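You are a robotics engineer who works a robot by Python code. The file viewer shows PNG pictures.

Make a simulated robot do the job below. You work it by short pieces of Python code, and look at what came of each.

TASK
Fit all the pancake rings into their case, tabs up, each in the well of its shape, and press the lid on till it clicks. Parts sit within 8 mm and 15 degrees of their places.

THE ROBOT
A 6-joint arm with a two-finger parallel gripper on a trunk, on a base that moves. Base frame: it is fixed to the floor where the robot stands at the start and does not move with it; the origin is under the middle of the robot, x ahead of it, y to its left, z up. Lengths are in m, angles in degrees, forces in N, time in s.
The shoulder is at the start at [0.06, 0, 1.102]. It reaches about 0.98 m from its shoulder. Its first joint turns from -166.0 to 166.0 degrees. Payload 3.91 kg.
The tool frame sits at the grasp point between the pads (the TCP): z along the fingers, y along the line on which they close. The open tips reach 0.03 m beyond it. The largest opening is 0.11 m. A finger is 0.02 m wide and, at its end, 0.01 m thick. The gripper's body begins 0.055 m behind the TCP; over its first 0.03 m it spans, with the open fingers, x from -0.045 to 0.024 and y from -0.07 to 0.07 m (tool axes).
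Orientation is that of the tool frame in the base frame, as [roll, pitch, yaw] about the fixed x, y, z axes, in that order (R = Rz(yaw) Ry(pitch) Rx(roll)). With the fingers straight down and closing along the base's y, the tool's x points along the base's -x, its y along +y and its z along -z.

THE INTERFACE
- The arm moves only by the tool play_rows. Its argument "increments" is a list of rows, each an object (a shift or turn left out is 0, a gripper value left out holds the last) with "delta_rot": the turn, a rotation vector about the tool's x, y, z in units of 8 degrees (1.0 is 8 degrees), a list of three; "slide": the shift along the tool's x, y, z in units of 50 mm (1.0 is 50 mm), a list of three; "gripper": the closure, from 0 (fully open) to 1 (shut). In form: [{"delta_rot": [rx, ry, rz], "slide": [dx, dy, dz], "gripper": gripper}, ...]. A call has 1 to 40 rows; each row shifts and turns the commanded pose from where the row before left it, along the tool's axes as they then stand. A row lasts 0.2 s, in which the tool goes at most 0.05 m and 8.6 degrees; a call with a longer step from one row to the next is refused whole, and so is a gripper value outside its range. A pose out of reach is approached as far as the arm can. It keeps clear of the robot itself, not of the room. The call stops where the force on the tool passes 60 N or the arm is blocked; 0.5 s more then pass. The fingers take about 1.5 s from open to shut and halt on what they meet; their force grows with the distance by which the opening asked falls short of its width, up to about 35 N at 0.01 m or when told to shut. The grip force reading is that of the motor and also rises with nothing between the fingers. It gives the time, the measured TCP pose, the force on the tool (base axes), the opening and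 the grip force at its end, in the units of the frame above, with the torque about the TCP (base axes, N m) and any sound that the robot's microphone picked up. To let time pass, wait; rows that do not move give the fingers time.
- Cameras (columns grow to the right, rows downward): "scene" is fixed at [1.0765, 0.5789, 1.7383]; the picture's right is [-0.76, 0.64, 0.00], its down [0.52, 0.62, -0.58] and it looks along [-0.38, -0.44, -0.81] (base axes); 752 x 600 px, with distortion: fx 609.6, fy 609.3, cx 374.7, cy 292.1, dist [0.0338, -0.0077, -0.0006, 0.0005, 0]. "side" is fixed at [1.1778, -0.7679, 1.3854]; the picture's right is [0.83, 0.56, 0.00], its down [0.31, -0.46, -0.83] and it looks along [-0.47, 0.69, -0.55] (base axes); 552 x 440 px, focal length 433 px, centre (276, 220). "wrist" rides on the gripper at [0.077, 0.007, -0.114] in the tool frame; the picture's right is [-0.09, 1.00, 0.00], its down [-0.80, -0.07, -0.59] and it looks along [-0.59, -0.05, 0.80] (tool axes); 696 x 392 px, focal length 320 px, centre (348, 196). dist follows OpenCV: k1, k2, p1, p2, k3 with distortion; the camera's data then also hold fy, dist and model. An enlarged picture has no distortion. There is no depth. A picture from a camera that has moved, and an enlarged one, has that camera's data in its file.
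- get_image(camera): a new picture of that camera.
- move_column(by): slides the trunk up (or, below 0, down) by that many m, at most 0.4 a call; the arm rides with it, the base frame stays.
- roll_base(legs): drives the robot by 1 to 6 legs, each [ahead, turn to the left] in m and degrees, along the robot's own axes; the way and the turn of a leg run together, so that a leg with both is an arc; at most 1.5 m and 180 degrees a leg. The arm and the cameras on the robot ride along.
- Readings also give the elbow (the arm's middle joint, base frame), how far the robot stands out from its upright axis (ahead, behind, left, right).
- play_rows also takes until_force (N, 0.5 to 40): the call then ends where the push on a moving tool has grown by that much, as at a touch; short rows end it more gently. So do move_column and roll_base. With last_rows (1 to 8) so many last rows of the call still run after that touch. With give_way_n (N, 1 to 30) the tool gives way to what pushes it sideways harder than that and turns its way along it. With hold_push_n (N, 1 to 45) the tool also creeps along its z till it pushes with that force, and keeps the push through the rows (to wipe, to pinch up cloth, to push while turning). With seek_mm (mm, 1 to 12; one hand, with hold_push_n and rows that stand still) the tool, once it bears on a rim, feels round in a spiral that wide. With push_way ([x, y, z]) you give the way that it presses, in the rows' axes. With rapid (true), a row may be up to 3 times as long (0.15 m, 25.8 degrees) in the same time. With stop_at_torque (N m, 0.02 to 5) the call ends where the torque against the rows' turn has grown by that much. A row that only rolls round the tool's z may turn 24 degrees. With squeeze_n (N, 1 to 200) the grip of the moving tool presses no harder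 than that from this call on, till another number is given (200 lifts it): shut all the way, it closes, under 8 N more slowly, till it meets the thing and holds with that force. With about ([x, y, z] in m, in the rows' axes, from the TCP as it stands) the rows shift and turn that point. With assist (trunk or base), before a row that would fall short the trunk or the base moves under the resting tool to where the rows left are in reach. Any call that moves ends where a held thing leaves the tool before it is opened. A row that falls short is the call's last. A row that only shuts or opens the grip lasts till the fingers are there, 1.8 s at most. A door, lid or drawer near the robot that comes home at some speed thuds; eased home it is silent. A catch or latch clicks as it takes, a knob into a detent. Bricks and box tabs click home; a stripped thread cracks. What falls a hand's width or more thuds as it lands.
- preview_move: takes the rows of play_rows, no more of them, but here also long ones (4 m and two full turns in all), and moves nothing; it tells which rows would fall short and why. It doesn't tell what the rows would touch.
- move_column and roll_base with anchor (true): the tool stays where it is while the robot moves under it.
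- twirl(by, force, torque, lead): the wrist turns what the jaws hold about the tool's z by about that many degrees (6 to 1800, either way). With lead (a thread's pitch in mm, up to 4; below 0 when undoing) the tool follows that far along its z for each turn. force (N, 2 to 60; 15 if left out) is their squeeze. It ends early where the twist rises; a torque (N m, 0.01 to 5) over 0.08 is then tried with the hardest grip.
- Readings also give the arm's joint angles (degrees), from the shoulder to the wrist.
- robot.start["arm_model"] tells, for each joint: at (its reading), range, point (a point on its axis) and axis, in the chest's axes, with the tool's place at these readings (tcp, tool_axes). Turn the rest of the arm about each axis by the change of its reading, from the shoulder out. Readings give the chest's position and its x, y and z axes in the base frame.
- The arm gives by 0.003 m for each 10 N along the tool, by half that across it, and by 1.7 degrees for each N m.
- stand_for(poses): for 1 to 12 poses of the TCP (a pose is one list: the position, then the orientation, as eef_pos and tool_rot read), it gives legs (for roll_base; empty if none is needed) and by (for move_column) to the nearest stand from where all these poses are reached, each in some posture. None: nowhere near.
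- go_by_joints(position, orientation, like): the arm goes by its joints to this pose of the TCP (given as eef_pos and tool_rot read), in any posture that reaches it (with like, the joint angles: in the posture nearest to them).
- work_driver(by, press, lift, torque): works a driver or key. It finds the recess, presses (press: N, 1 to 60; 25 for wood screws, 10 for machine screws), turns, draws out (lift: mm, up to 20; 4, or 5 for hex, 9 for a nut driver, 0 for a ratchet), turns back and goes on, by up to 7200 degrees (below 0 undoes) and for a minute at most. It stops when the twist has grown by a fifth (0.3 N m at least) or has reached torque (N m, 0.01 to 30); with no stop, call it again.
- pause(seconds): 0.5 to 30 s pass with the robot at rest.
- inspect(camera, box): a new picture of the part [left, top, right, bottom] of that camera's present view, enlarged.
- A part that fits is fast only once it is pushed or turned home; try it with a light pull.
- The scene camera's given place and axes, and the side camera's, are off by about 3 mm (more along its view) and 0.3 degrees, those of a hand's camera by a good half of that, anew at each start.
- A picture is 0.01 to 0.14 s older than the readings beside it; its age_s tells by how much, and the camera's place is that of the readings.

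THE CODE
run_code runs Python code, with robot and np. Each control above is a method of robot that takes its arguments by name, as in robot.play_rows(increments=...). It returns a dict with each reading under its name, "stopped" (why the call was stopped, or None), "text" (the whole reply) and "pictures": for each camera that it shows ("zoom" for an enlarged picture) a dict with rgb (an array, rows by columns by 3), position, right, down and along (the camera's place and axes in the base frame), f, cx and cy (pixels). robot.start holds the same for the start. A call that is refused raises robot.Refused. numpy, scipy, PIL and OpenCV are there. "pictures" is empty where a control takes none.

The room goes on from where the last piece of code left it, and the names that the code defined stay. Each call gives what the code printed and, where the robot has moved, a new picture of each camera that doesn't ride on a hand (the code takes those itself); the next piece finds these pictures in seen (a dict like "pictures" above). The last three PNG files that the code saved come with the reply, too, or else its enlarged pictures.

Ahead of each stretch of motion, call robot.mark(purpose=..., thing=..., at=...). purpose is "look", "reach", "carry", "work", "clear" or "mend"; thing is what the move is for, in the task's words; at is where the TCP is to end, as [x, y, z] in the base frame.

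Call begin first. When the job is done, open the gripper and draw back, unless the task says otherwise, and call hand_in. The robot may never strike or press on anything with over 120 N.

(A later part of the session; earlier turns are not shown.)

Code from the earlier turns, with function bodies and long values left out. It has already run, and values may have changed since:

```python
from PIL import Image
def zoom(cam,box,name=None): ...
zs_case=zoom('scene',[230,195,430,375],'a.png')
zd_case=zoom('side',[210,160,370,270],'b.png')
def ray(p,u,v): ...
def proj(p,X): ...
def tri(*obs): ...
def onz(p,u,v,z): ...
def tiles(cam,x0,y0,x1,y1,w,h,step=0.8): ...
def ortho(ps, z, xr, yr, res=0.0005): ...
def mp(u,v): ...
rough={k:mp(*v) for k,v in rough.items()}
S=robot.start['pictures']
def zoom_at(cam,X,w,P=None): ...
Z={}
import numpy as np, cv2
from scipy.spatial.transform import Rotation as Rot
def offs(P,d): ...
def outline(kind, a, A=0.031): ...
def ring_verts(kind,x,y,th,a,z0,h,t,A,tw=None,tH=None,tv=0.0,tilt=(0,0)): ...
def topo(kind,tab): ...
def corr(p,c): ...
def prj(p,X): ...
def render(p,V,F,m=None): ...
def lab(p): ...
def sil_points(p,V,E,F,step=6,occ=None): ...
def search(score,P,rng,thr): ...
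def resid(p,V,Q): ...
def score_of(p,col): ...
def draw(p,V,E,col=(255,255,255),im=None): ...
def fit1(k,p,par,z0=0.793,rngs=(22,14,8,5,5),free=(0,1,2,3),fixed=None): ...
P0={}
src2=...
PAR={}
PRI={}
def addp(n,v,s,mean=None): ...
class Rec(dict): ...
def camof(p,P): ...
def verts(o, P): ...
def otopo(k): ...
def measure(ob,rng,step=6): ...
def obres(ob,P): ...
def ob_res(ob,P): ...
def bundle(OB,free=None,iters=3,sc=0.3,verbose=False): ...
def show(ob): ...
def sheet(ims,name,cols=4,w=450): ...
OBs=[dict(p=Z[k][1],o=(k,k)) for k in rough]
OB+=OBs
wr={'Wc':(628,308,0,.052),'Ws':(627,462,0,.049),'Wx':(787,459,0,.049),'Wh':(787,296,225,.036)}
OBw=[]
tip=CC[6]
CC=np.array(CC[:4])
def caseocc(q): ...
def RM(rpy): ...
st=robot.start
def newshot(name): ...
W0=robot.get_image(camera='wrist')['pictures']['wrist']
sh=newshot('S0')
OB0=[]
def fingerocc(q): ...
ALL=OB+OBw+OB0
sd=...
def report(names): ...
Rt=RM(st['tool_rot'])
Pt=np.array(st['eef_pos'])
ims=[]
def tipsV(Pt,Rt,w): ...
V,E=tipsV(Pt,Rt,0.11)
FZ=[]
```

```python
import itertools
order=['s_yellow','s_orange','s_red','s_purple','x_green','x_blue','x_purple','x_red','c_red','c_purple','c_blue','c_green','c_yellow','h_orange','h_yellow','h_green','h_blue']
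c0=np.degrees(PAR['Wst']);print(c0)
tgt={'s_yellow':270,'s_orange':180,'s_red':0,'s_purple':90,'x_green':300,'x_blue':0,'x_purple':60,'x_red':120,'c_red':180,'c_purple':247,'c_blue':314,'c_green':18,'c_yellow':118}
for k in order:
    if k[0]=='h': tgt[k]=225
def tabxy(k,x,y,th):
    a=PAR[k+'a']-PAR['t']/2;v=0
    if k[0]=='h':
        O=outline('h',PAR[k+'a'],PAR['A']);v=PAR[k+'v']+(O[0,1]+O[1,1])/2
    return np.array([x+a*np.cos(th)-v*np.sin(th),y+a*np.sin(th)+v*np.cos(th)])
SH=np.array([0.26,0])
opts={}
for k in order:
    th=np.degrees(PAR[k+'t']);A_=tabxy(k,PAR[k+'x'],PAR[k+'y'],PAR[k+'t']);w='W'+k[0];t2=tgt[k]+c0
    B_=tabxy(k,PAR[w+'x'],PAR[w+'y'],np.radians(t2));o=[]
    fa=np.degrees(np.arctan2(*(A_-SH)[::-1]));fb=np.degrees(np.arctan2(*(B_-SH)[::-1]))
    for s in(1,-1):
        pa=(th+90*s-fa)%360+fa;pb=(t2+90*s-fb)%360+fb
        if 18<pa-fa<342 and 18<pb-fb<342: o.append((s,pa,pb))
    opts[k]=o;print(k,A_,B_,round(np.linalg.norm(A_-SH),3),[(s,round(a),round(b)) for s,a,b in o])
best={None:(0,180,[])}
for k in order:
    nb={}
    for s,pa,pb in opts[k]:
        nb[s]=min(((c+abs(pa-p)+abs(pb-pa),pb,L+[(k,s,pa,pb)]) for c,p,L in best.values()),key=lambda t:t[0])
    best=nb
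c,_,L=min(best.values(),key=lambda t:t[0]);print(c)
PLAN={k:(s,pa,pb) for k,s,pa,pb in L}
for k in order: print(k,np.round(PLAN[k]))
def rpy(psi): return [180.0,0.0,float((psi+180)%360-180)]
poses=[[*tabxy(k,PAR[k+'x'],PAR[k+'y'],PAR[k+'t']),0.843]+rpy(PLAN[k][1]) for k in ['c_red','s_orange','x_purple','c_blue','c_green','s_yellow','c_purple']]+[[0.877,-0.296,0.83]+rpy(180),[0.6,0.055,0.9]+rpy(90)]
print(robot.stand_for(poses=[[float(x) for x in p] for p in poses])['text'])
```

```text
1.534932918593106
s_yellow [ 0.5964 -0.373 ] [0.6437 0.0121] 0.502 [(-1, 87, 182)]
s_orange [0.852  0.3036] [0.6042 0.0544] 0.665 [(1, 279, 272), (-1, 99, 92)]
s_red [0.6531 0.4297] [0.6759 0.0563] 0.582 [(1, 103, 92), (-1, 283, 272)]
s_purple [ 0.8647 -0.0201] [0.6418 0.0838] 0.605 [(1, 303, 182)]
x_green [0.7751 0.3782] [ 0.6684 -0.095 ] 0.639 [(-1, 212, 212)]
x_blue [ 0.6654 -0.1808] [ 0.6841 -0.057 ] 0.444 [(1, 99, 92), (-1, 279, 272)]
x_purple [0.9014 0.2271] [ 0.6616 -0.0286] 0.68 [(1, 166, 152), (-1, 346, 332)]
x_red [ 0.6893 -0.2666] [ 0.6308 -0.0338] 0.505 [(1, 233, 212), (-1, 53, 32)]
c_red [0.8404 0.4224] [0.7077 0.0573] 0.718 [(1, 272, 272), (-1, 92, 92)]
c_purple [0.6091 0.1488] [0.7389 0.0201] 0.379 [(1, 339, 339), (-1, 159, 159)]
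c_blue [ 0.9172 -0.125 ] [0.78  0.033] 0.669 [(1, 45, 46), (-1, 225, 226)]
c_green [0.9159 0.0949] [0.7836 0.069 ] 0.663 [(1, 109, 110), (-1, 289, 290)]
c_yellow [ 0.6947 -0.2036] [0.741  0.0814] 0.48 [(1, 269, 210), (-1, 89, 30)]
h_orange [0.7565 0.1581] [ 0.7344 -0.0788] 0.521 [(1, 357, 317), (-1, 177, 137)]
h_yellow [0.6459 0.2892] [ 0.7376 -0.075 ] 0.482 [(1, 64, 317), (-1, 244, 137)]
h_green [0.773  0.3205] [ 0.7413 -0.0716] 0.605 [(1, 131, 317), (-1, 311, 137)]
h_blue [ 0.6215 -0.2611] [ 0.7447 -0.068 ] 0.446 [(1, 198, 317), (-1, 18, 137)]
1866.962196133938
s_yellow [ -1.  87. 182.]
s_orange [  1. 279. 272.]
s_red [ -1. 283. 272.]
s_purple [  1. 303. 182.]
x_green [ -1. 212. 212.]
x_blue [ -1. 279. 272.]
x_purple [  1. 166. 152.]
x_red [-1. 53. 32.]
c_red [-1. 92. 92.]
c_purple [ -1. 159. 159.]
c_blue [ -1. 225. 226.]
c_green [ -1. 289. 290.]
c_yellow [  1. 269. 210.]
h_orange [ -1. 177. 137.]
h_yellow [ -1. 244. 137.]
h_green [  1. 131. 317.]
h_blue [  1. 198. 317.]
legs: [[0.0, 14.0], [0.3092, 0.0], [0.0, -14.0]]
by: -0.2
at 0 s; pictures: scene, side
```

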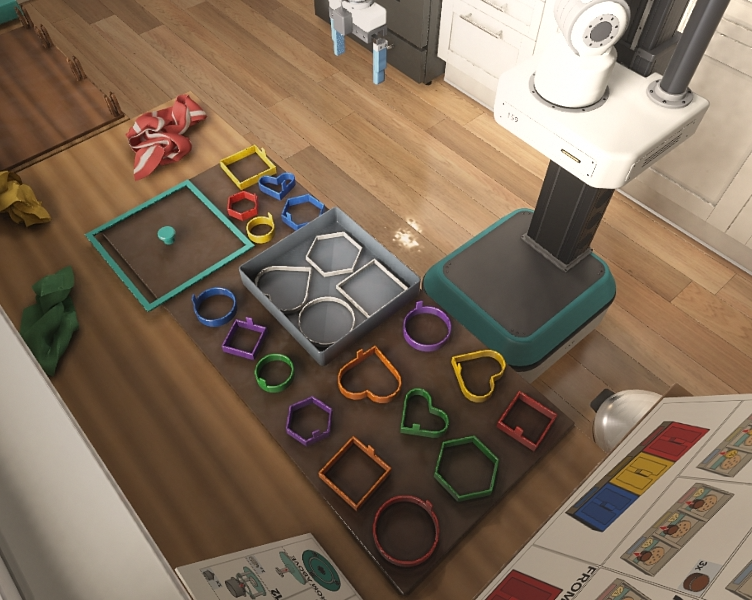

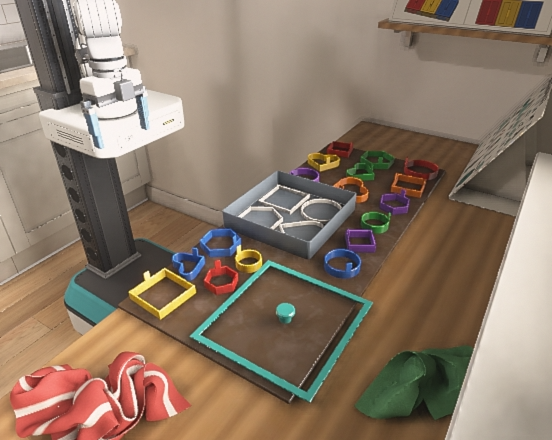

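```python
src3=r'''
def Rpsi(psi): return Rot.from_euler('xyz',[180,0,psi],degrees=True).as_matrix()
def to_rows(p0,R0,poses,grips=None):
    rows=[];p=np.array(p0,float);R=R0
    for i,(q,Rq) in enumerate(poses):
        r={'slide':[float(x) for x in R.T@(q-p)/0.05],'delta_rot':[float(x) for x in np.degrees(Rot.from_matrix(R.T@Rq).as_rotvec())/8]}
        if grips is not None and grips[i] is not None: r['gripper']=float(grips[i])
        rows.append(r);p=np.array(q,float);R=Rq
    return rows
def ease(t,T,ta):
    # smooth trapezoid 0..1 over T rows
    ta=min(ta,T/2);t=np.clip(t,0,T);v=1/(T-ta)
    up=lambda t:v*(t/2-ta/(2*np.pi)*np.sin(np.pi*t/ta))
    return up(t) if t<ta else (1-up(T-t) if t>T-ta else v*(t-ta/2))
def arc(p0,psi0,p1,psi1,zc,zs0=None,zs1=None,vmax=0.044,wmax=8.2):
    # rise to zc, cross over, sink to p1; the crossing runs only above zs0 / zs1
    p0=np.array(p0,float);p1=np.array(p1,float)
    up=zc-p0[2];dn=zc-p1[2]
    T1=0 if abs(up)<1e-4 else 2+abs(up)/0.04;T3=0 if abs(dn)<1e-4 else 2+abs(dn)/0.035
    T2=max(np.linalg.norm((p1-p0)[:2])/vmax,abs(psi1-psi0)/wmax,0.8)+2.2
    def tcross(T,frac):
        if T==0 or frac<=0: return 0
        ts=np.linspace(0,T,100);return float(np.interp(min(frac,1),[ease(t,T,2) for t in ts],ts))
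    t2=0 if zs0 is None or up<=0 else max(0,tcross(T1,(zs0-p0[2])/up)-0.5)
    t3=t2+T2-T3+(0 if zs1 is None or dn<=0 else max(0,tcross(T3,(zs1-p1[2])/dn)-0.5))
    t3=max(t3,0)
    T=max(T1,t2+T2,t3+T3);n=int(np.ceil(T))
    while True:
        out=[]
        for i in range(1,n+1):
            t=T*i/n;s=ease(t-t2,T2,2.2)
            z=p0[2]+(up*ease(t,T1,2) if T1 else up)-(dn*ease(t-t3,T3,2) if T3 else dn)
            out.append((np.r_[p0[:2]+s*(p1-p0)[:2],z],psi0+s*(psi1-psi0)))
        Pp=np.array([p0]+[o[0] for o in out])
        if np.linalg.norm(np.diff(Pp,axis=0),axis=1).max()<0.049: return out
        n+=1
ST={}
def upd(r):
    ST['r']=r;ST['p']=np.array(r['eef_pos'],float);ST['R']=RM(r['tool_rot'])
    psi=np.degrees(np.arctan2(ST['R'][1,0],ST['R'][0,0]));j=r['joint angles'];ref=180-j[0]-j[6]
    ST['psi']=ref+(psi-ref+180)%360-180;ST['w']=r['width'];return r
def brief(r):
    extra=[l for l in r['text'].split('\n') if not any(l.startswith(s) for s in('t:','eef_pos','tool_rot','ft_','width','grip_force','joint angles','elbow','trunk travel','robot x','stands out','chest'))]
    print('t',r['t'],'p',r['eef_pos'],'rot',r['tool_rot'],'F',r['ft_force'],'T',r['ft_torque'],'w',r['width'],'g',r['grip_force'],'stop',r['stopped'],extra)
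def path_rows(path,grip=None,gstart=0):
    # the tilt that is read is taken out over the path
    tilt=Rot.from_matrix(ST['R']@Rpsi(ST['psi']).T).as_rotvec();n=len(path)
    poses=[(q,Rot.from_rotvec(tilt*max(0,1-(i+1)/min(n,6))).as_matrix()@Rpsi(ps)) for i,(q,ps) in enumerate(path)]
    return to_rows(ST['p'],ST['R'],poses,[grip if i>=gstart else None for i in range(n)])
def G(w): return 1-w/0.11
'''
open('mot.py','w').write(src3);exec(src3)
upd(robot.start);print(ST['psi'])
for dx in (0.2,0.22):
  for k,z in [('c_red',0.843),('c_red',0.93),('x_purple',0.93),('c_purple',0.843)]:
    q=np.r_[tabxy(k,PAR[k+'x'],PAR[k+'y'],PAR[k+'t'])-[dx,0],z]
    path=arc(ST['p'],ST['psi'],q,PLAN[k][1],1.0)
    r=robot.preview_move(increments=path_rows(path));print(dx,k,z,len(path),r['text'])
```

```text
180.0
0.2 c_red 0.843 21 every row is in reach
0.2 c_red 0.93 20 every row is in reach
0.2 x_purple 0.93 17 every row is in reach
0.2 c_purple 0.843 13 every row is in reach
0.22 c_red 0.843 21 every row is in reach
0.22 c_red 0.93 20 every row is in reach
0.22 x_purple 0.93 16 every row is in reach
0.22 c_purple 0.843 13 every row is in reach
at 0 s; pictures: scene, side
```

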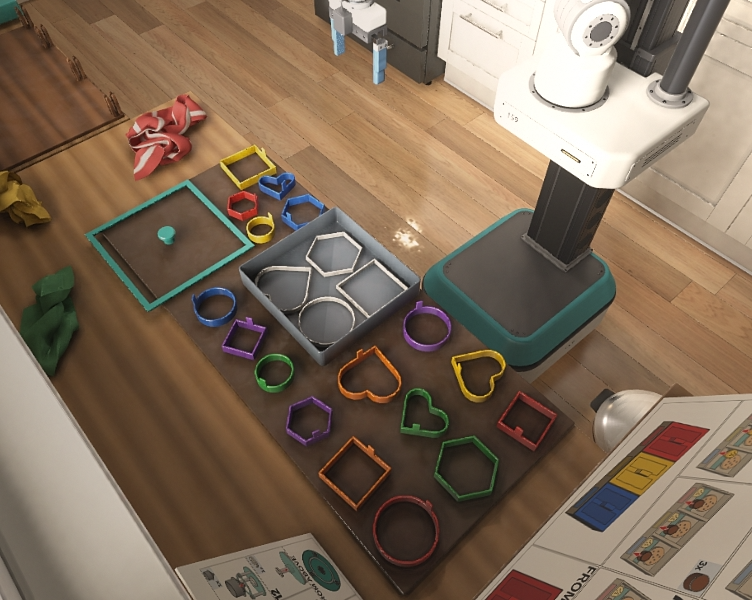

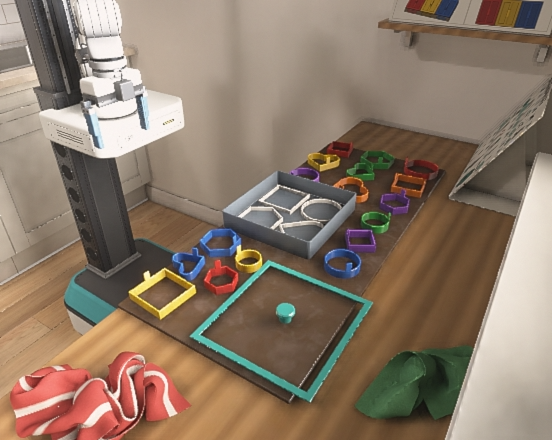

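```python
from functools import lru_cache
groups=[[k for k in order if k[0]==g] for g in 'sxch']
AB={k:(tabxy(k,PAR[k+'x'],PAR[k+'y'],PAR[k+'t']),tabxy(k,PAR['W'+k[0]+'x'],PAR['W'+k[0]+'y'],np.radians(tgt[k]+c0))) for k in order}
def cost(a,pa,b,pb): return max(np.linalg.norm(a-b)/0.044,abs(pa-pb)/8.2)+0.01*abs(pa-pb)
@lru_cache(None)
def dp(cnt,last,psi):
    if sum(cnt)==17: return 0,()
    pos=AB[last][1] if last else np.array([0.636,-0.24]);bst=(1e9,())
    for g in range(4):
        if cnt[g]==len(groups[g]) or (sum(cnt)==0 and g!=0) or (g==3 and cnt[g]>=1 and sum(cnt)<5): continue
        k=groups[g][cnt[g]];c2=tuple(c+(i==g) for i,c in enumerate(cnt))
        for s,pa,pb in opts[k]:
            c,L=dp(c2,k,pb);c+=cost(pos,psi,AB[k][0],pa)+cost(AB[k][0],pa,AB[k][1],pb)
            if c<bst[0]: bst=(c,((k,s,pa,pb),)+L)
    return bst
c,L=dp((0,0,0,0),None,180.0);print(c)
PLAN={k:(s,pa,pb) for k,s,pa,pb in L};order2=[l[0] for l in L]
print([(k,s,round(a),round(b)) for k,s,a,b in L])
robot.mark(purpose='reach',thing='yellow square pancake ring',at=[0.636,-0.24,1.057])
r=upd(robot.roll_base(legs=[[0.21,0]]));print(r['text'])
W=robot.get_image(camera='wrist')['pictures']['wrist'];Image.fromarray(W['rgb']).save('a.png')
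```

```text
278.2912622980474
[('s_yellow', -1, 87, 182), ('c_red', 1, 272, 272), ('s_orange', 1, 279, 272), ('s_red', -1, 283, 272), ('s_purple', 1, 303, 182), ('c_purple', -1, 159, 159), ('h_orange', -1, 177, 137), ('x_green', -1, 212, 212), ('c_blue', -1, 225, 226), ('h_yellow', -1, 244, 137), ('c_green', 1, 109, 110), ('h_green', 1, 131, 317), ('x_blue', -1, 279, 272), ('c_yellow', 1, 269, 210), ('x_purple', 1, 166, 152), ('x_red', 1, 233, 212), ('h_blue', 1, 198, 317)]
t: 2.0
eef_pos: [0.6375, -0.2404, 1.0576]
tool_rot: [-179.9, 0.0, -180.0]
ft_force: [-0.6, 0.5, -0.2]
ft_torque: [0.0, -0.01, -0.04]
width: 0.1101
grip_force: 0.1
joint angles: [33.2, 14.6, 0.0, 117.0, 0.0, 48.4, -33.2]
elbow: [0.3846, -0.0727, 1.4796]
trunk travel left (down, up): [-0.527, 0.083]
robot x, y, heading: [0.2059, 0.0005, -0.2]
stands out: [0.486, 0.26, 0.263, 0.311]
chest position: [0.2113, 0.0, 1.1025]
chest axes: [[1.0, 0.0, 0.0004], [0.0, 1.0, 0.0], [-0.0004, 0.0, 1.0]]
at 2 s; pictures: scene, side, a.png
```

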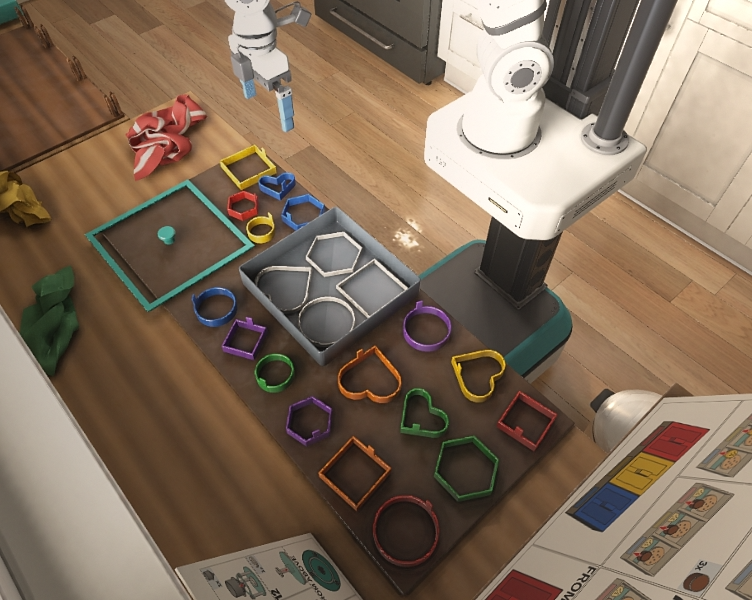

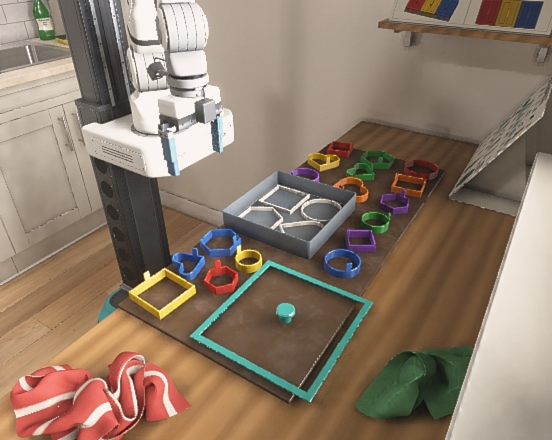

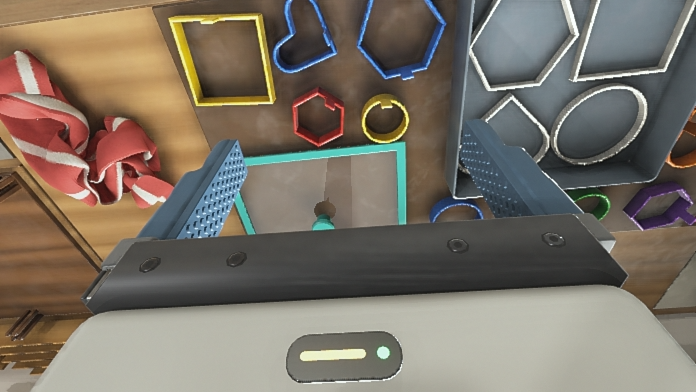

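```python
src4=r'''
def box(x0,x1,y0,y1,z0,z1):
    return np.array([[x,y,z] for x in(x0,x1) for y in(y0,y1) for z in(z0,z1)])
def hull_fill(q,V,m):
    if ((V-q['position'])@q['along']).min()<0.005: return
    uv=np.clip(prj(q,V),-1e4,1e4).astype(np.int32);cv2.fillConvexPoly(m,cv2.convexHull(uv),1)
def hand_mask(q,Pt,Rt,w,wrist):
    m=np.zeros(q['rgb'].shape[:2],np.uint8);B=[]
    for s in(-1,1):
        B+=[box(-.011,.011,s*(w/2-.001),s*(w/2+.0115),0,.031),box(-.011,.011,s*(w/2-.001),s*(w/2+.016),-.06,.006)]
    B.append(box(-.03,.025,-.071,.071,-.075,-.054))
    if not wrist: B+=[box(-.05,.035,-.075,.075,-.3,-.054),box(0,.11,-.035,.045,-.2,-.09)]
    for b in B: hull_fill(q,Pt+b@Rt.T,m)
    return m
def case_corners():
    d=np.array([PAR['Wsx']-CREF[0],PAR['Wsy']-CREF[1],PAR['z0']-CREF[2]]);return CC+d
def case_mask(q,X):
    m=np.zeros(q['rgb'].shape[:2],np.uint8);C=case_corners();c=C.mean(0)
    for i in range(4):
        a,b=C[i],C[(i+1)%4];mid=(a+b)/2;n=(mid-c)[:2];n/=np.linalg.norm(n)
        if (n@(q['position']-mid)[:2]+0.002)*(n@(X-mid)[:2]+0.002)<0:
            ai=a+(c-a)*0.035;bi=b+(c-b)*0.035;lo=np.array([0,0,-0.048])
            hull_fill(q,np.array([a,b,b+lo,a+lo,ai,bi,bi+lo,ai+lo]),m)
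    return m
def mkocc(o,cam,others=()):
    Pt,Rt,w=ST['p'].copy(),ST['R'].copy(),ST['w']
    def f(q):
        m=hand_mask(q,Pt,Rt,w,cam=='wrist')|case_mask(q,verts(o,PAR).mean(0))
        for oo in others: render(q,verts(oo,PAR),otopo(oo[0])[1],m)
        return cv2.dilate(m,np.ones((11,11),np.uint8))
    return f
def zoom_obj(cam,P,V,margin=1.25):
    H,W=P['rgb'].shape[:2];uv=prj(P,V);lo=np.maximum(uv.min(0),0);hi=np.minimum(uv.max(0),[W,H])
    if (hi-lo).min()<8: return None
    c=(lo+hi)/2;w=min(max((hi-lo)[0]*margin,(hi-lo)[1]*margin*W/H,W/6),W-1);h=w*H/W
    x0=int(np.clip(c[0]-w/2,0,W-w-1));y0=int(np.clip(c[1]-h/2,0,H-h-1))
    p=zoom(cam,[x0,y0,int(x0+w),int(y0+h)]);p['cam']=cam;return p
NSH=[1]
def wrist_now():
    if ST.get('Wt')!=ST['r']['t']:
        ST['W']=robot.get_image(camera='wrist')['pictures']['wrist'];ST['Wt']=ST['r']['t']
        ST['shot']=newshot('S%d'%NSH[0]);NSH[0]+=1
    return ST['W']
def look(cam,o,others=(),top=False):
    P=wrist_now() if cam=='wrist' else S[cam]
    p=zoom_obj(cam,P,verts(o,PAR))
    if p is None: return []
    if cam=='wrist': p['shot']=ST['shot']
    return [dict(p=p,o=o,occ=mkocc(o,cam,others),top=top)]
def settle(obs,free,sched=((14,1.5),(9,.8),(6,.4),(5,.3))):
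    for rng,sc in sched:
        for ob in obs: measure(ob,rng)
        sd=bundle(obs,free=free,sc=sc,iters=3)
    return sd
def showq(ob):
    im=show(ob)
    for u,v in ob['Q'][:,3:5]: cv2.circle(im,(int(round(u)),int(round(v))),1,(0,255,255),-1)
    return im
'''
open('vis.py','w').write(src4);exec(src4)
CREF=(0.6449,0.0572,0.79254)
N=[]
for k in ['s_yellow','h_blue','x_blue','x_red','c_yellow','Wx','Ws','Wc','Wh','x_purple']: N+=look('wrist',(k,k))
sh=ST['shot'];settle(N,lambda n:n.startswith(sh+'_'))
ALL+=N;sd=bundle(ALL)
print([(o['o'][0],len(o['Q']),round(o['med'],2)) for o in N])
def rep_cal(): report(['z0','h','t','tw','tH','wh']+['wrist'+str(i) for i in range(6)]+['Wsx','Wsy'])
def rep_shots():
    for i in range(NSH[0]):
        if 'S%d_0'%i in sd: print(i,np.round([PAR['S%d_%d'%(i,j)]*1000 for j in range(6)],2))
rep_cal();rep_shots()
sheet([showq(o) for o in N],'a.png',4,450)
```

```text
[('s_yellow', 364, 0.08), ('h_blue', 245, 0.06), ('x_blue', 250, 0.05), ('x_red', 288, 0.05), ('c_yellow', 241, 0.07), ('Wx', 124, 0.04), ('Ws', 152, 0.03), ('Wc', 142, 0.07), ('Wh', 64, 0.04), ('x_purple', 188, 0.06)]
z0 791.47(1.30) | h 18.37(0.07) | t 2.83(0.06) | tw 11.18(0.11) | tH 18.92(0.10) | wh 11.32(0.08) | wrist0 0.76(1.01) | wrist1 0.68(1.03) | wrist2 1.58(1.25) | wrist3 0.21(0.78) | wrist4 2.15(0.82) | wrist5 0.24(0.96) | Wsx 642.59(1.08) | Wsy 55.47(1.06)
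0 [ 0.18  0.05 -0.15  0.09 -0.41  0.18]
1 [-0.13 -0.01  0.19 -0.06  0.75 -0.14]
at 2 s; pictures: a.png
```

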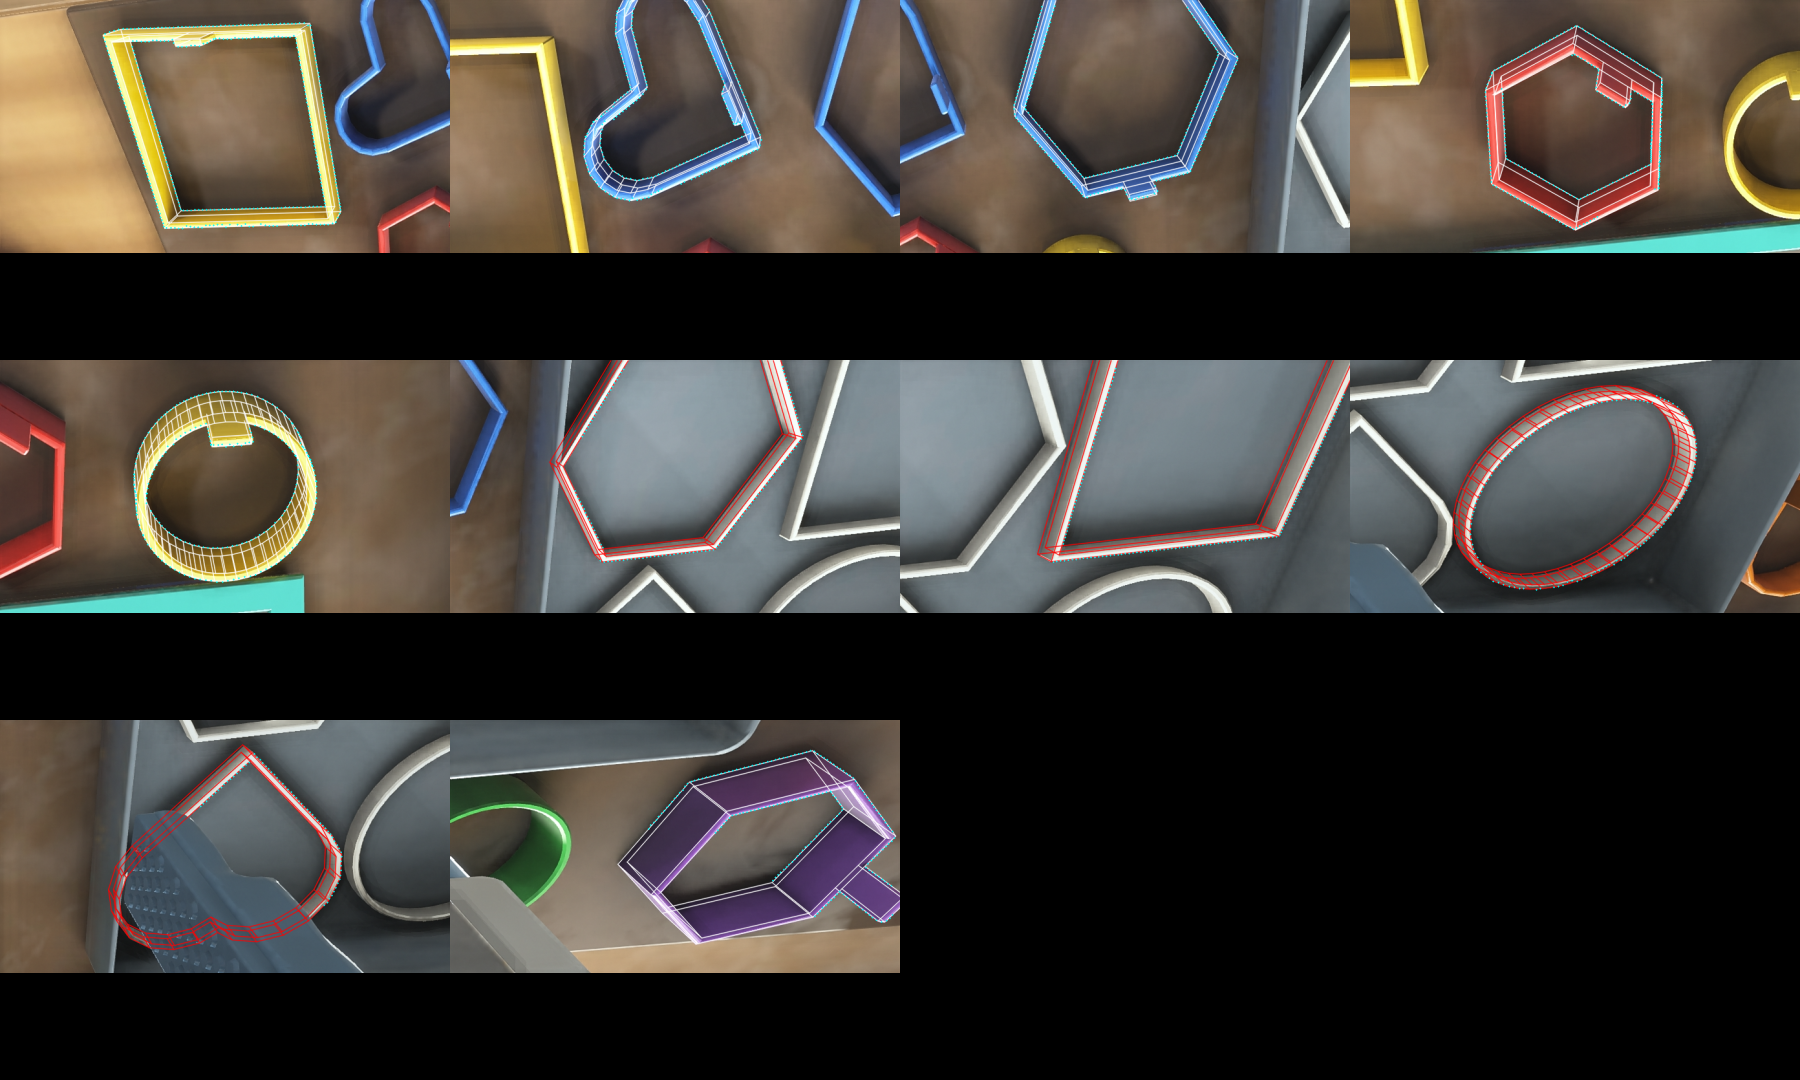

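```python
NAME={'s':'square','x':'hexagon','c':'round','h':'heart'}
def nm(k): return '%s %s pancake ring'%(k.split('_')[1],NAME[k[0]])
def near(a,ref): return ref+(a-ref+180)%360-180
def depth(k): return 0.0068 if k in('h_yellow','h_green','h_blue') else 0.0145
def grasp_pose(k):
    s,pa,pb=PLAN[k]
    xy=tabxy(k,PAR[k+'x'],PAR[k+'y'],PAR[k+'t'])
    return np.r_[xy,PAR['z0']+PAR['h']+PAR['tH']-depth(k)+0.03],near(np.degrees(PAR[k+'t'])+90*s,pa)
def L3(p): return [round(float(x),4) for x in p]
WO=0.014
k='s_yellow';g,ps=grasp_pose(k);hov=g+[0,0,0.03]
path=arc(ST['p'],ST['psi'],hov,ps,ST['p'][2],zs1=hov[2]+0.02)
# sink all along the way
n=len(path);path=[(np.r_[q[:2],ST['p'][2]+(hov[2]-ST['p'][2])*ease(i+1,n,3)],a) for i,(q,a) in enumerate(path)]
robot.mark(purpose='reach',thing=nm(k),at=L3(g))
r=upd(robot.play_rows(increments=path_rows(path,G(WO))));brief(r);print(hov,ps,ST['psi'])
N=[]
for kk in ['s_yellow','h_blue','x_red']: N+=look('wrist',(kk,kk))
sh=ST['shot'];settle(N,lambda n:n.startswith(sh+'_'),((24,3),(14,1.5),(9,.8),(6,.4)))
ALL+=N;sd=bundle(ALL)
print([(o['o'][0],len(o['Q']),round(o.get('med',0),2)) for o in N]);rep_cal();rep_shots()
sheet([ST['W']['rgb']]+[showq(o) for o in N],'a.png',2,696)
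```

```text
t 5.3 p [0.5956, -0.3735, 0.8738] rot [-179.9, 0.0, 86.7] F [-0.3, 0.0, 0.4] T [0.0, -0.02, 0.01] w 0.0142 g 0.2 stop None ["joints allow a turn about the tool's z of: [120.0, -210.0]"]
[ 0.5965 -0.3725  0.8743] 86.57701262577484 86.69999999999999
[('s_yellow', 342, 0.21), ('h_blue', 27, 0.03)]
z0 790.45(1.25) | h 18.44(0.07) | t 2.86(0.06) | tw 11.22(0.10) | tH 18.98(0.10) | wh 11.37(0.07) | wrist0 -0.70(0.33) | wrist1 0.36(0.73) | wrist2 0.99(0.96) | wrist3 0.38(0.76) | wrist4 2.26(0.80) | wrist5 0.12(0.92) | Wsx 642.22(0.52) | Wsy 54.88(0.58)
0 [ 0.12 -0.12 -0.16  0.53 -0.46  0.11]
1 [-0.11 -0.01  0.5  -0.26  0.72 -0.2 ]
2 [-0.05  0.16 -0.31 -0.21  0.1   0.11]
at 5 s; pictures: scene, side, a.png
```

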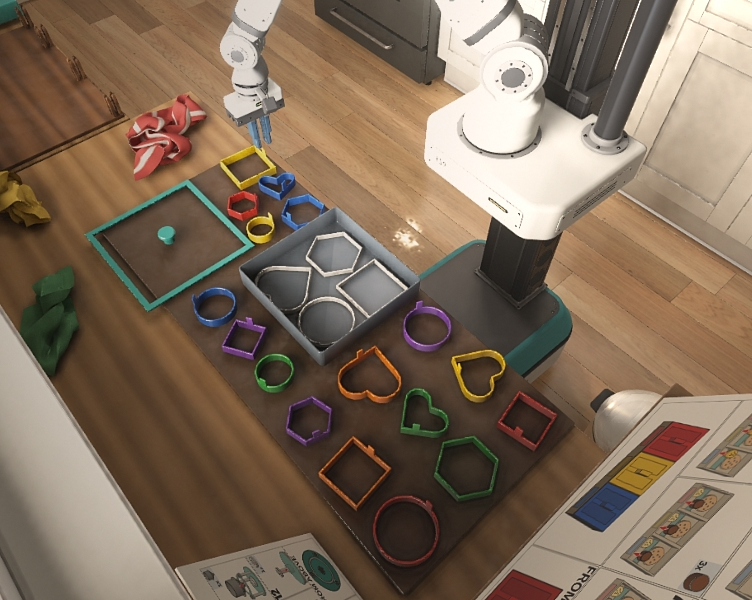

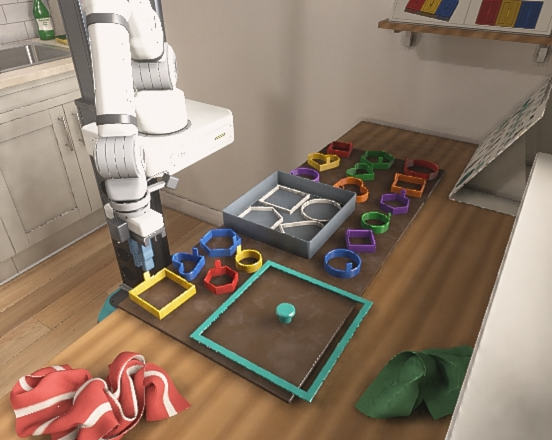

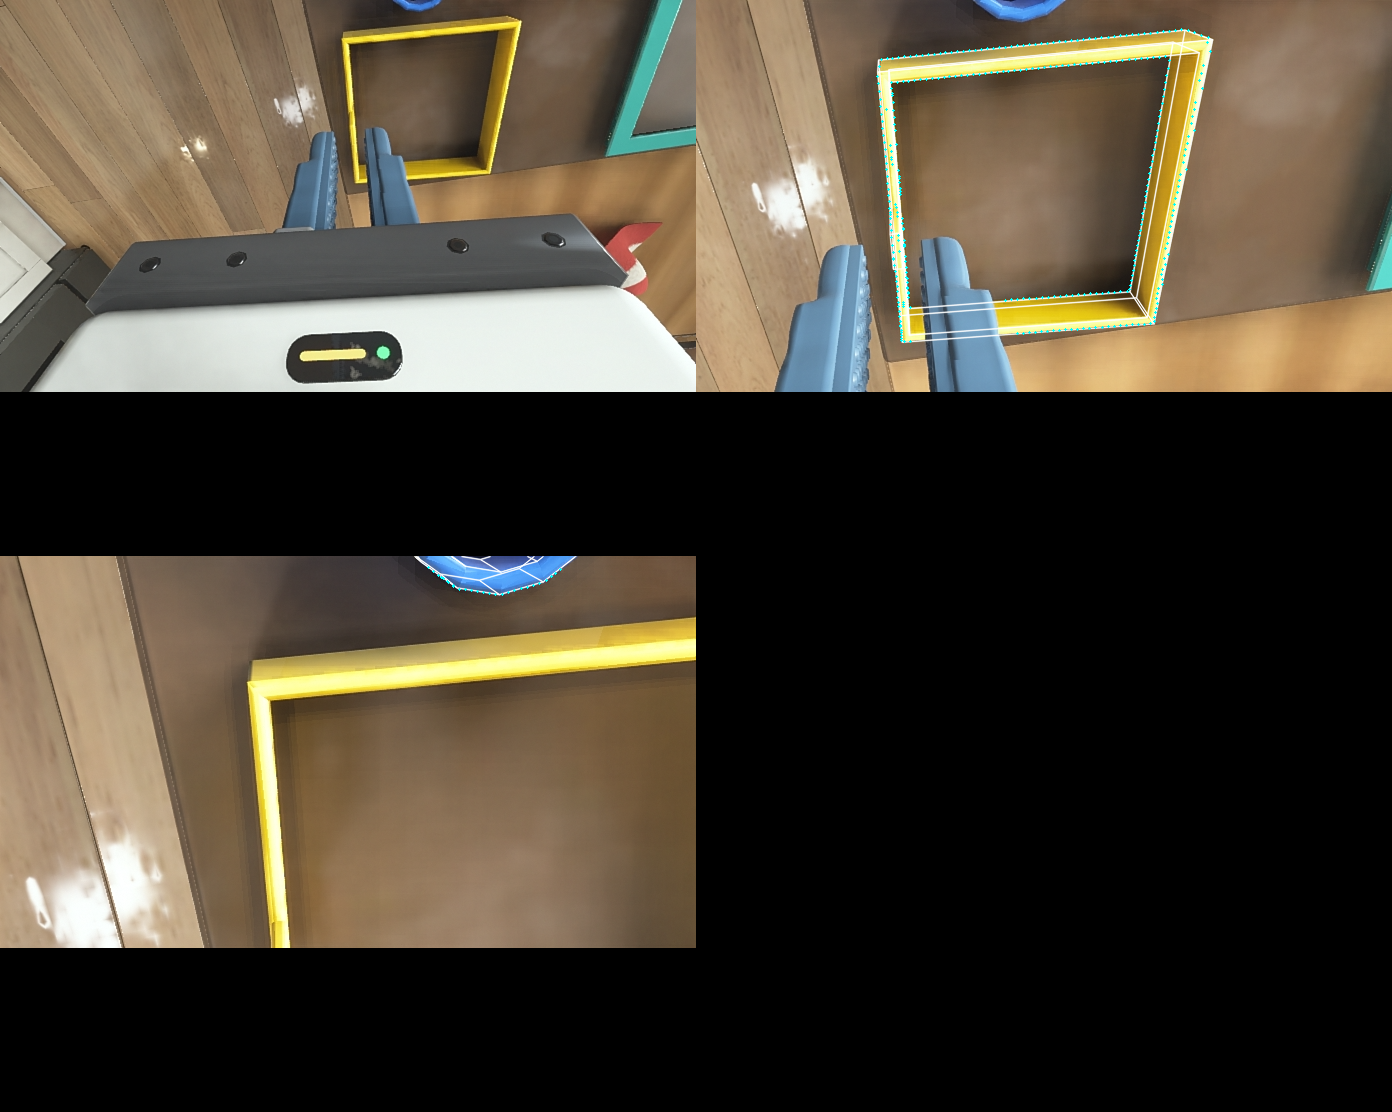

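```python
def fingers_wire(Pt,Rt,w):
    V=[];E=[]
    for s in(-1,1):
        b=len(V)
        V+=[[-.01,s*w/2,.005],[-.01,s*w/2,.03],[.01,s*w/2,.03],[.01,s*w/2,.005],[.01,s*(w/2+.01),.03],[-.01,s*(w/2+.01),.03]];E+=[(b,b+1),(b+1,b+2),(b+2,b+3),(b+2,b+4),(b+4,b+5),(b+5,b+1)]
    return Pt+np.array(V)@Rt.T,E
def finger_check(name='a.png'):
    V,E=fingers_wire(ST['p'],ST['R'],ST['w']);ims=[]
    for cam,P,w in[('scene',S['scene'],70),('side',S['side'],60),('wrist',wrist_now(),116)]:
        p=zoom_at(cam,ST['p']-[0,0,0.035],w,P);p['cam']=cam
        ims.append(draw(camof(p,PAR),V,E,(255,0,0)))
    sheet(ims,name,3,640)
finger_check()
ob=N[0];rr=ob_res(ob,PAR);print(np.round(rr[::6],2));print(PAR['bwrist'])
print(grasp_pose('s_yellow'))
```

```text
[ 0.06  0.15  0.23  0.16  0.15  0.07 -0.58 -0.66  1.23  1.45 -0.26 -0.31  1.06 -0.27 -0.24  1.74  0.3   0.34  0.27  0.32 -0.25 -0.27 -0.26 -0.2   0.57  0.09
  0.15  1.28  1.29  1.37  1.26  0.05 -0.07 -0.03  0.05 -0.1  -0.01  0.03 -0.09  0.02  0.   -0.01 -0.02 -0.07  0.   -0.05 -0.02 -0.02  0.03  0.12  0.08  0.12
  0.05  0.06 -0.07  0.17  0.61]
0.41041526431539893
(array([ 0.596 , -0.3742,  0.8434]), np.float64(86.58321955856957))
at 5 s; pictures: a.png
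```

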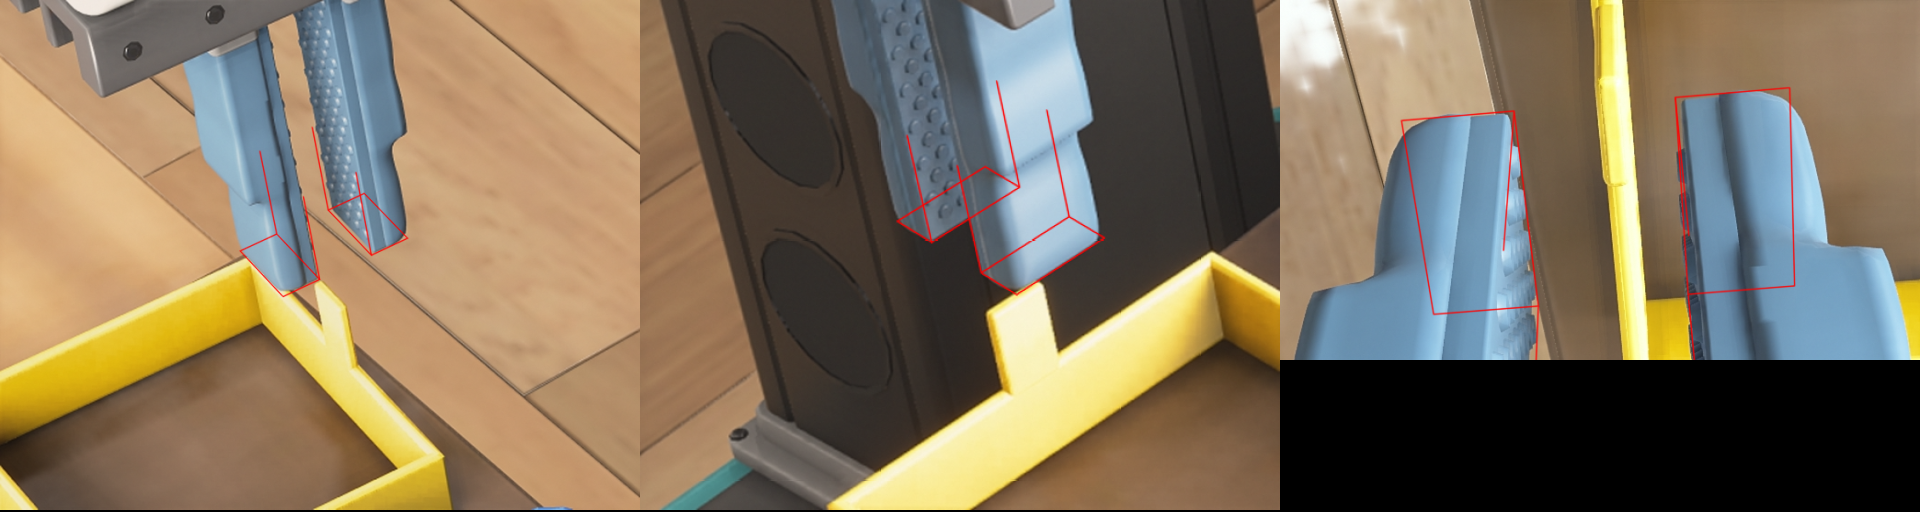

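```python
for _ in range(2):
    for ob in N: measure(ob,5)
    sd=bundle(ALL,iters=2)
print([(o['o'][0],len(o['Q']),round(o.get('med',0),2)) for o in N]);rep_cal();rep_shots()
ob=N[0];rr=ob_res(ob,PAR);print(np.round(rr[::6],2))
im=cv2.resize(ob['p']['rgb'],None,fx=2,fy=2,interpolation=cv2.INTER_CUBIC)
for (u,v),e in zip(ob['Q'][:,3:5],rr): cv2.circle(im,(int(u*2+.5),int(v*2+.5)),2,(255,0,0) if e>0.3 else (0,0,255) if e<-0.3 else (0,255,0),-1)
Image.fromarray(im).save('a.png')
```

```text
[('s_yellow', 318, 0.08), ('h_blue', 27, 0.03)]
z0 790.19(1.24) | h 18.44(0.07) | t 2.86(0.06) | tw 11.21(0.10) | tH 18.99(0.10) | wh 11.37(0.07) | wrist0 -0.73(0.33) | wrist1 0.39(0.73) | wrist2 0.94(0.96) | wrist3 0.38(0.76) | wrist4 2.22(0.80) | wrist5 0.13(0.92) | Wsx 642.30(0.52) | Wsy 55.01(0.57)
0 [ 0.12 -0.17 -0.16  0.68 -0.45  0.08]
1 [-0.1  -0.03  0.57 -0.27  0.73 -0.22]
2 [-0.06  0.23 -0.39 -0.34  0.07  0.15]
[ 0.36  0.02  0.11  0.01  0.03 -0.1  -0.03  1.17 -0.43 -0.38 -0.18 -0.3  -0.36 -0.23 -0.1   0.54  0.14  0.23  0.14  0.16 -0.16 -0.07 -0.07 -0.22  0.43  1.09
  1.25 -0.09 -0.06 -0.03  0.05 -0.09 -0.    0.01 -0.1   0.02  0.03  0.01 -0.02 -0.01  0.   -0.   -0.03  0.01  0.    0.06  0.08  0.08  0.05  0.04  0.01  0.14
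  0.3 ]
at 5 s; pictures: a.png
```

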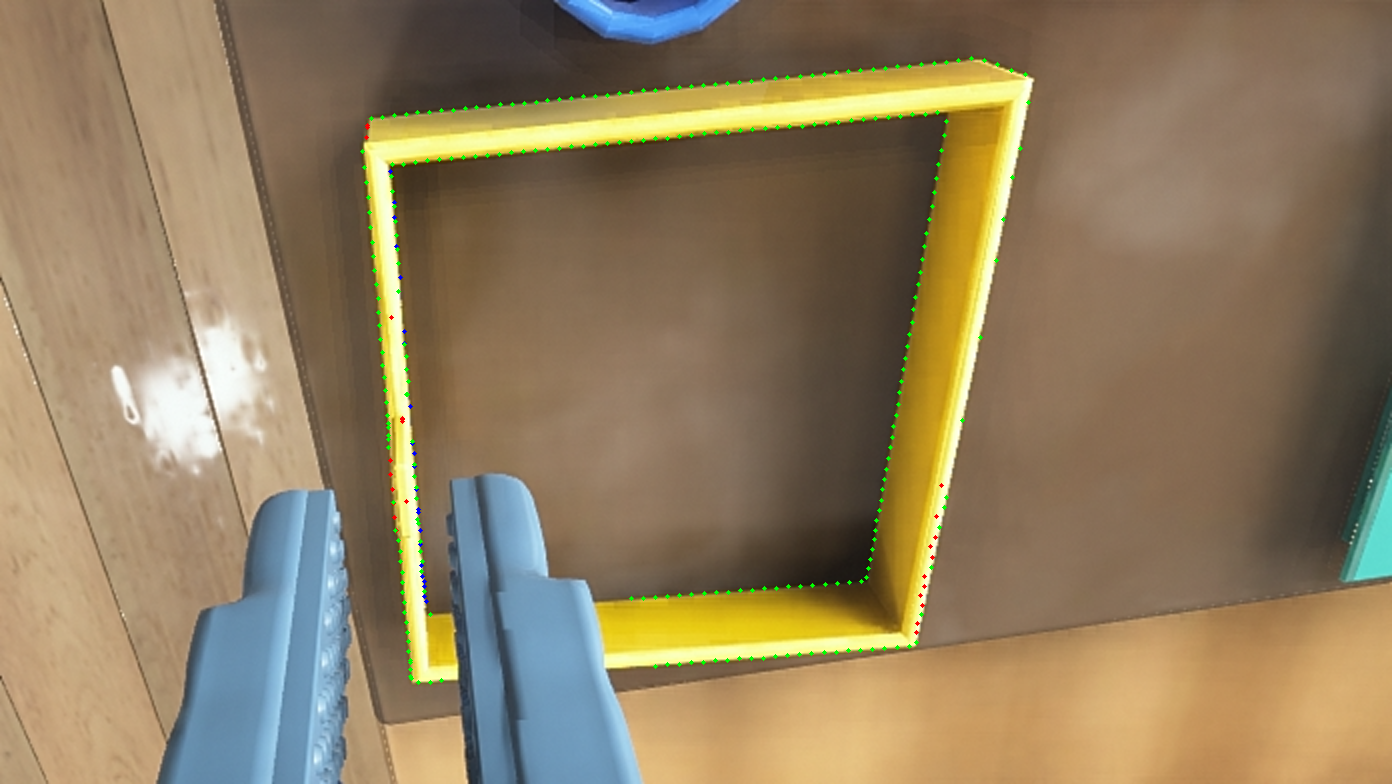

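```python
def score_of(p,col):
    L=lab(p);l,a,b=L[...,0],L[...,1],L[...,2]
    return {'red':a+0.35*l,'orange':0.5*a+0.8*b+0.5*l,'yellow':b+1.0*l,'green':-a+0.45*l,'blue':-b+0.35*l,'purple':0.6*a-0.8*b+0.35*l,'white':l,'teal':-a+0.3*l}[col]
def line(p0,a0,p1,a1,n,lat=None):
    p0=np.array(p0);p1=np.array(p1);out=[]
    for i in range(1,n+1):
        s=ease(i,n,min(2,n/2));sl=s if lat is None else ease(i,lat,lat/2)
        out.append((np.r_[p0[:2]+sl*(p1-p0)[:2],p0[2]+s*(p1-p0)[2]],a0+sl*(a1-a0)))
    return out
HELD={}
def Rz(t): return Rot.from_euler('z',t).as_matrix()
def note_grasp(k):
    # ring in the tool frame, as the pads centre and square the tab
    s=PLAN[k][0];th=np.radians(ST['psi']-90*s);u=np.array([np.cos(th),np.sin(th)]);v=np.array([-u[1],u[0]])
    tab=tabxy(k,PAR[k+'x'],PAR[k+'y'],PAR[k+'t']);tip=(ST['p']+ST['R']@[0,0,0.025])[:2]
    tab2=tip+v*(v@(tab-tip));c=tab2-tabxy(k,0,0,th)
    HELD.update(k=k,p=ST['R'].T@(np.r_[c,PAR['z0']]-ST['p']),R=ST['R'].T@Rz(th),gz=ST['p'][2])
    print('tab off: along %.2f across %.2f mm, turn %.2f'%(1e3*v@(tab-tip),1e3*u@(tab-tip),near(np.degrees(PAR[k+'t']-th),0)))
def target(k):
    w='W'+k[0];return np.array([PAR[w+'x'],PAR[w+'y']]),np.radians(tgt[k])+(PAR['Wst']+PAR['Wxt'])/2
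def tool_for(c,th,z,psref):
    # upright tool pose that puts the held ring's origin at c, z with heading th
    u=HELD['R'][:,0];psi=near(np.degrees(th-np.arctan2(-u[1],u[0])),psref)
    return np.r_[c,z]-Rpsi(psi)@HELD['p'],psi
def carry(k,hz=0.05):
    c,th=target(k);hov,ps=tool_for(c,th,PAR['z0']+hz,PLAN[k][2]);gz=HELD['gz']
    robot.mark(purpose='carry',thing=nm(k),at=L3(hov-[0,0,hz-0.003]))
    path=arc(ST['p'],ST['psi'],hov,ps,gz+0.074,zs0=gz+0.056,zs1=gz+0.06)
    r=upd(robot.play_rows(increments=path_rows(path)));brief(r);print(len(path),'rows; aim',hov,round(ps,2))
k='s_yellow';g,ps=grasp_pose(k)
rows=path_rows(line(ST['p'],ST['psi'],g,ps,4,2))+[{'gripper':1.0}]
r=upd(robot.play_rows(increments=rows,squeeze_n=20));brief(r);print(g,ps)
note_grasp(k)
if 0.0002<r['width']<0.005 and not r['stopped']: carry(k)
Image.fromarray(wrist_now()['rgb']).save('a.png')
```

```text
t 7.1 p [0.5957, -0.374, 0.8423] rot [-179.9, 0.0, 86.7] F [-0.1, 0.4, 1.3] T [0.02, 0.03, -0.02] w 0.0017 g 34.1 stop None ["joints allow a turn about the tool's z of: [120.0, -210.0]"]
[ 0.5961 -0.3743  0.8431] 86.578421921212
tab off: along 0.32 across -0.47 mm, turn -0.12
t 10.9 p [0.6453, 0.0119, 0.8946] rot [-179.9, 0.3, -178.9] F [0.1, -0.1, -0.4] T [-0.01, 0.02, 0.0] w 0.0017 g 21.5 stop None ["joints allow a turn about the tool's z of: [170.0, -170.0]"]
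17 rows; aim [0.6432 0.0115 0.8922] 181.6
at 11 s; pictures: scene, side, a.png
```

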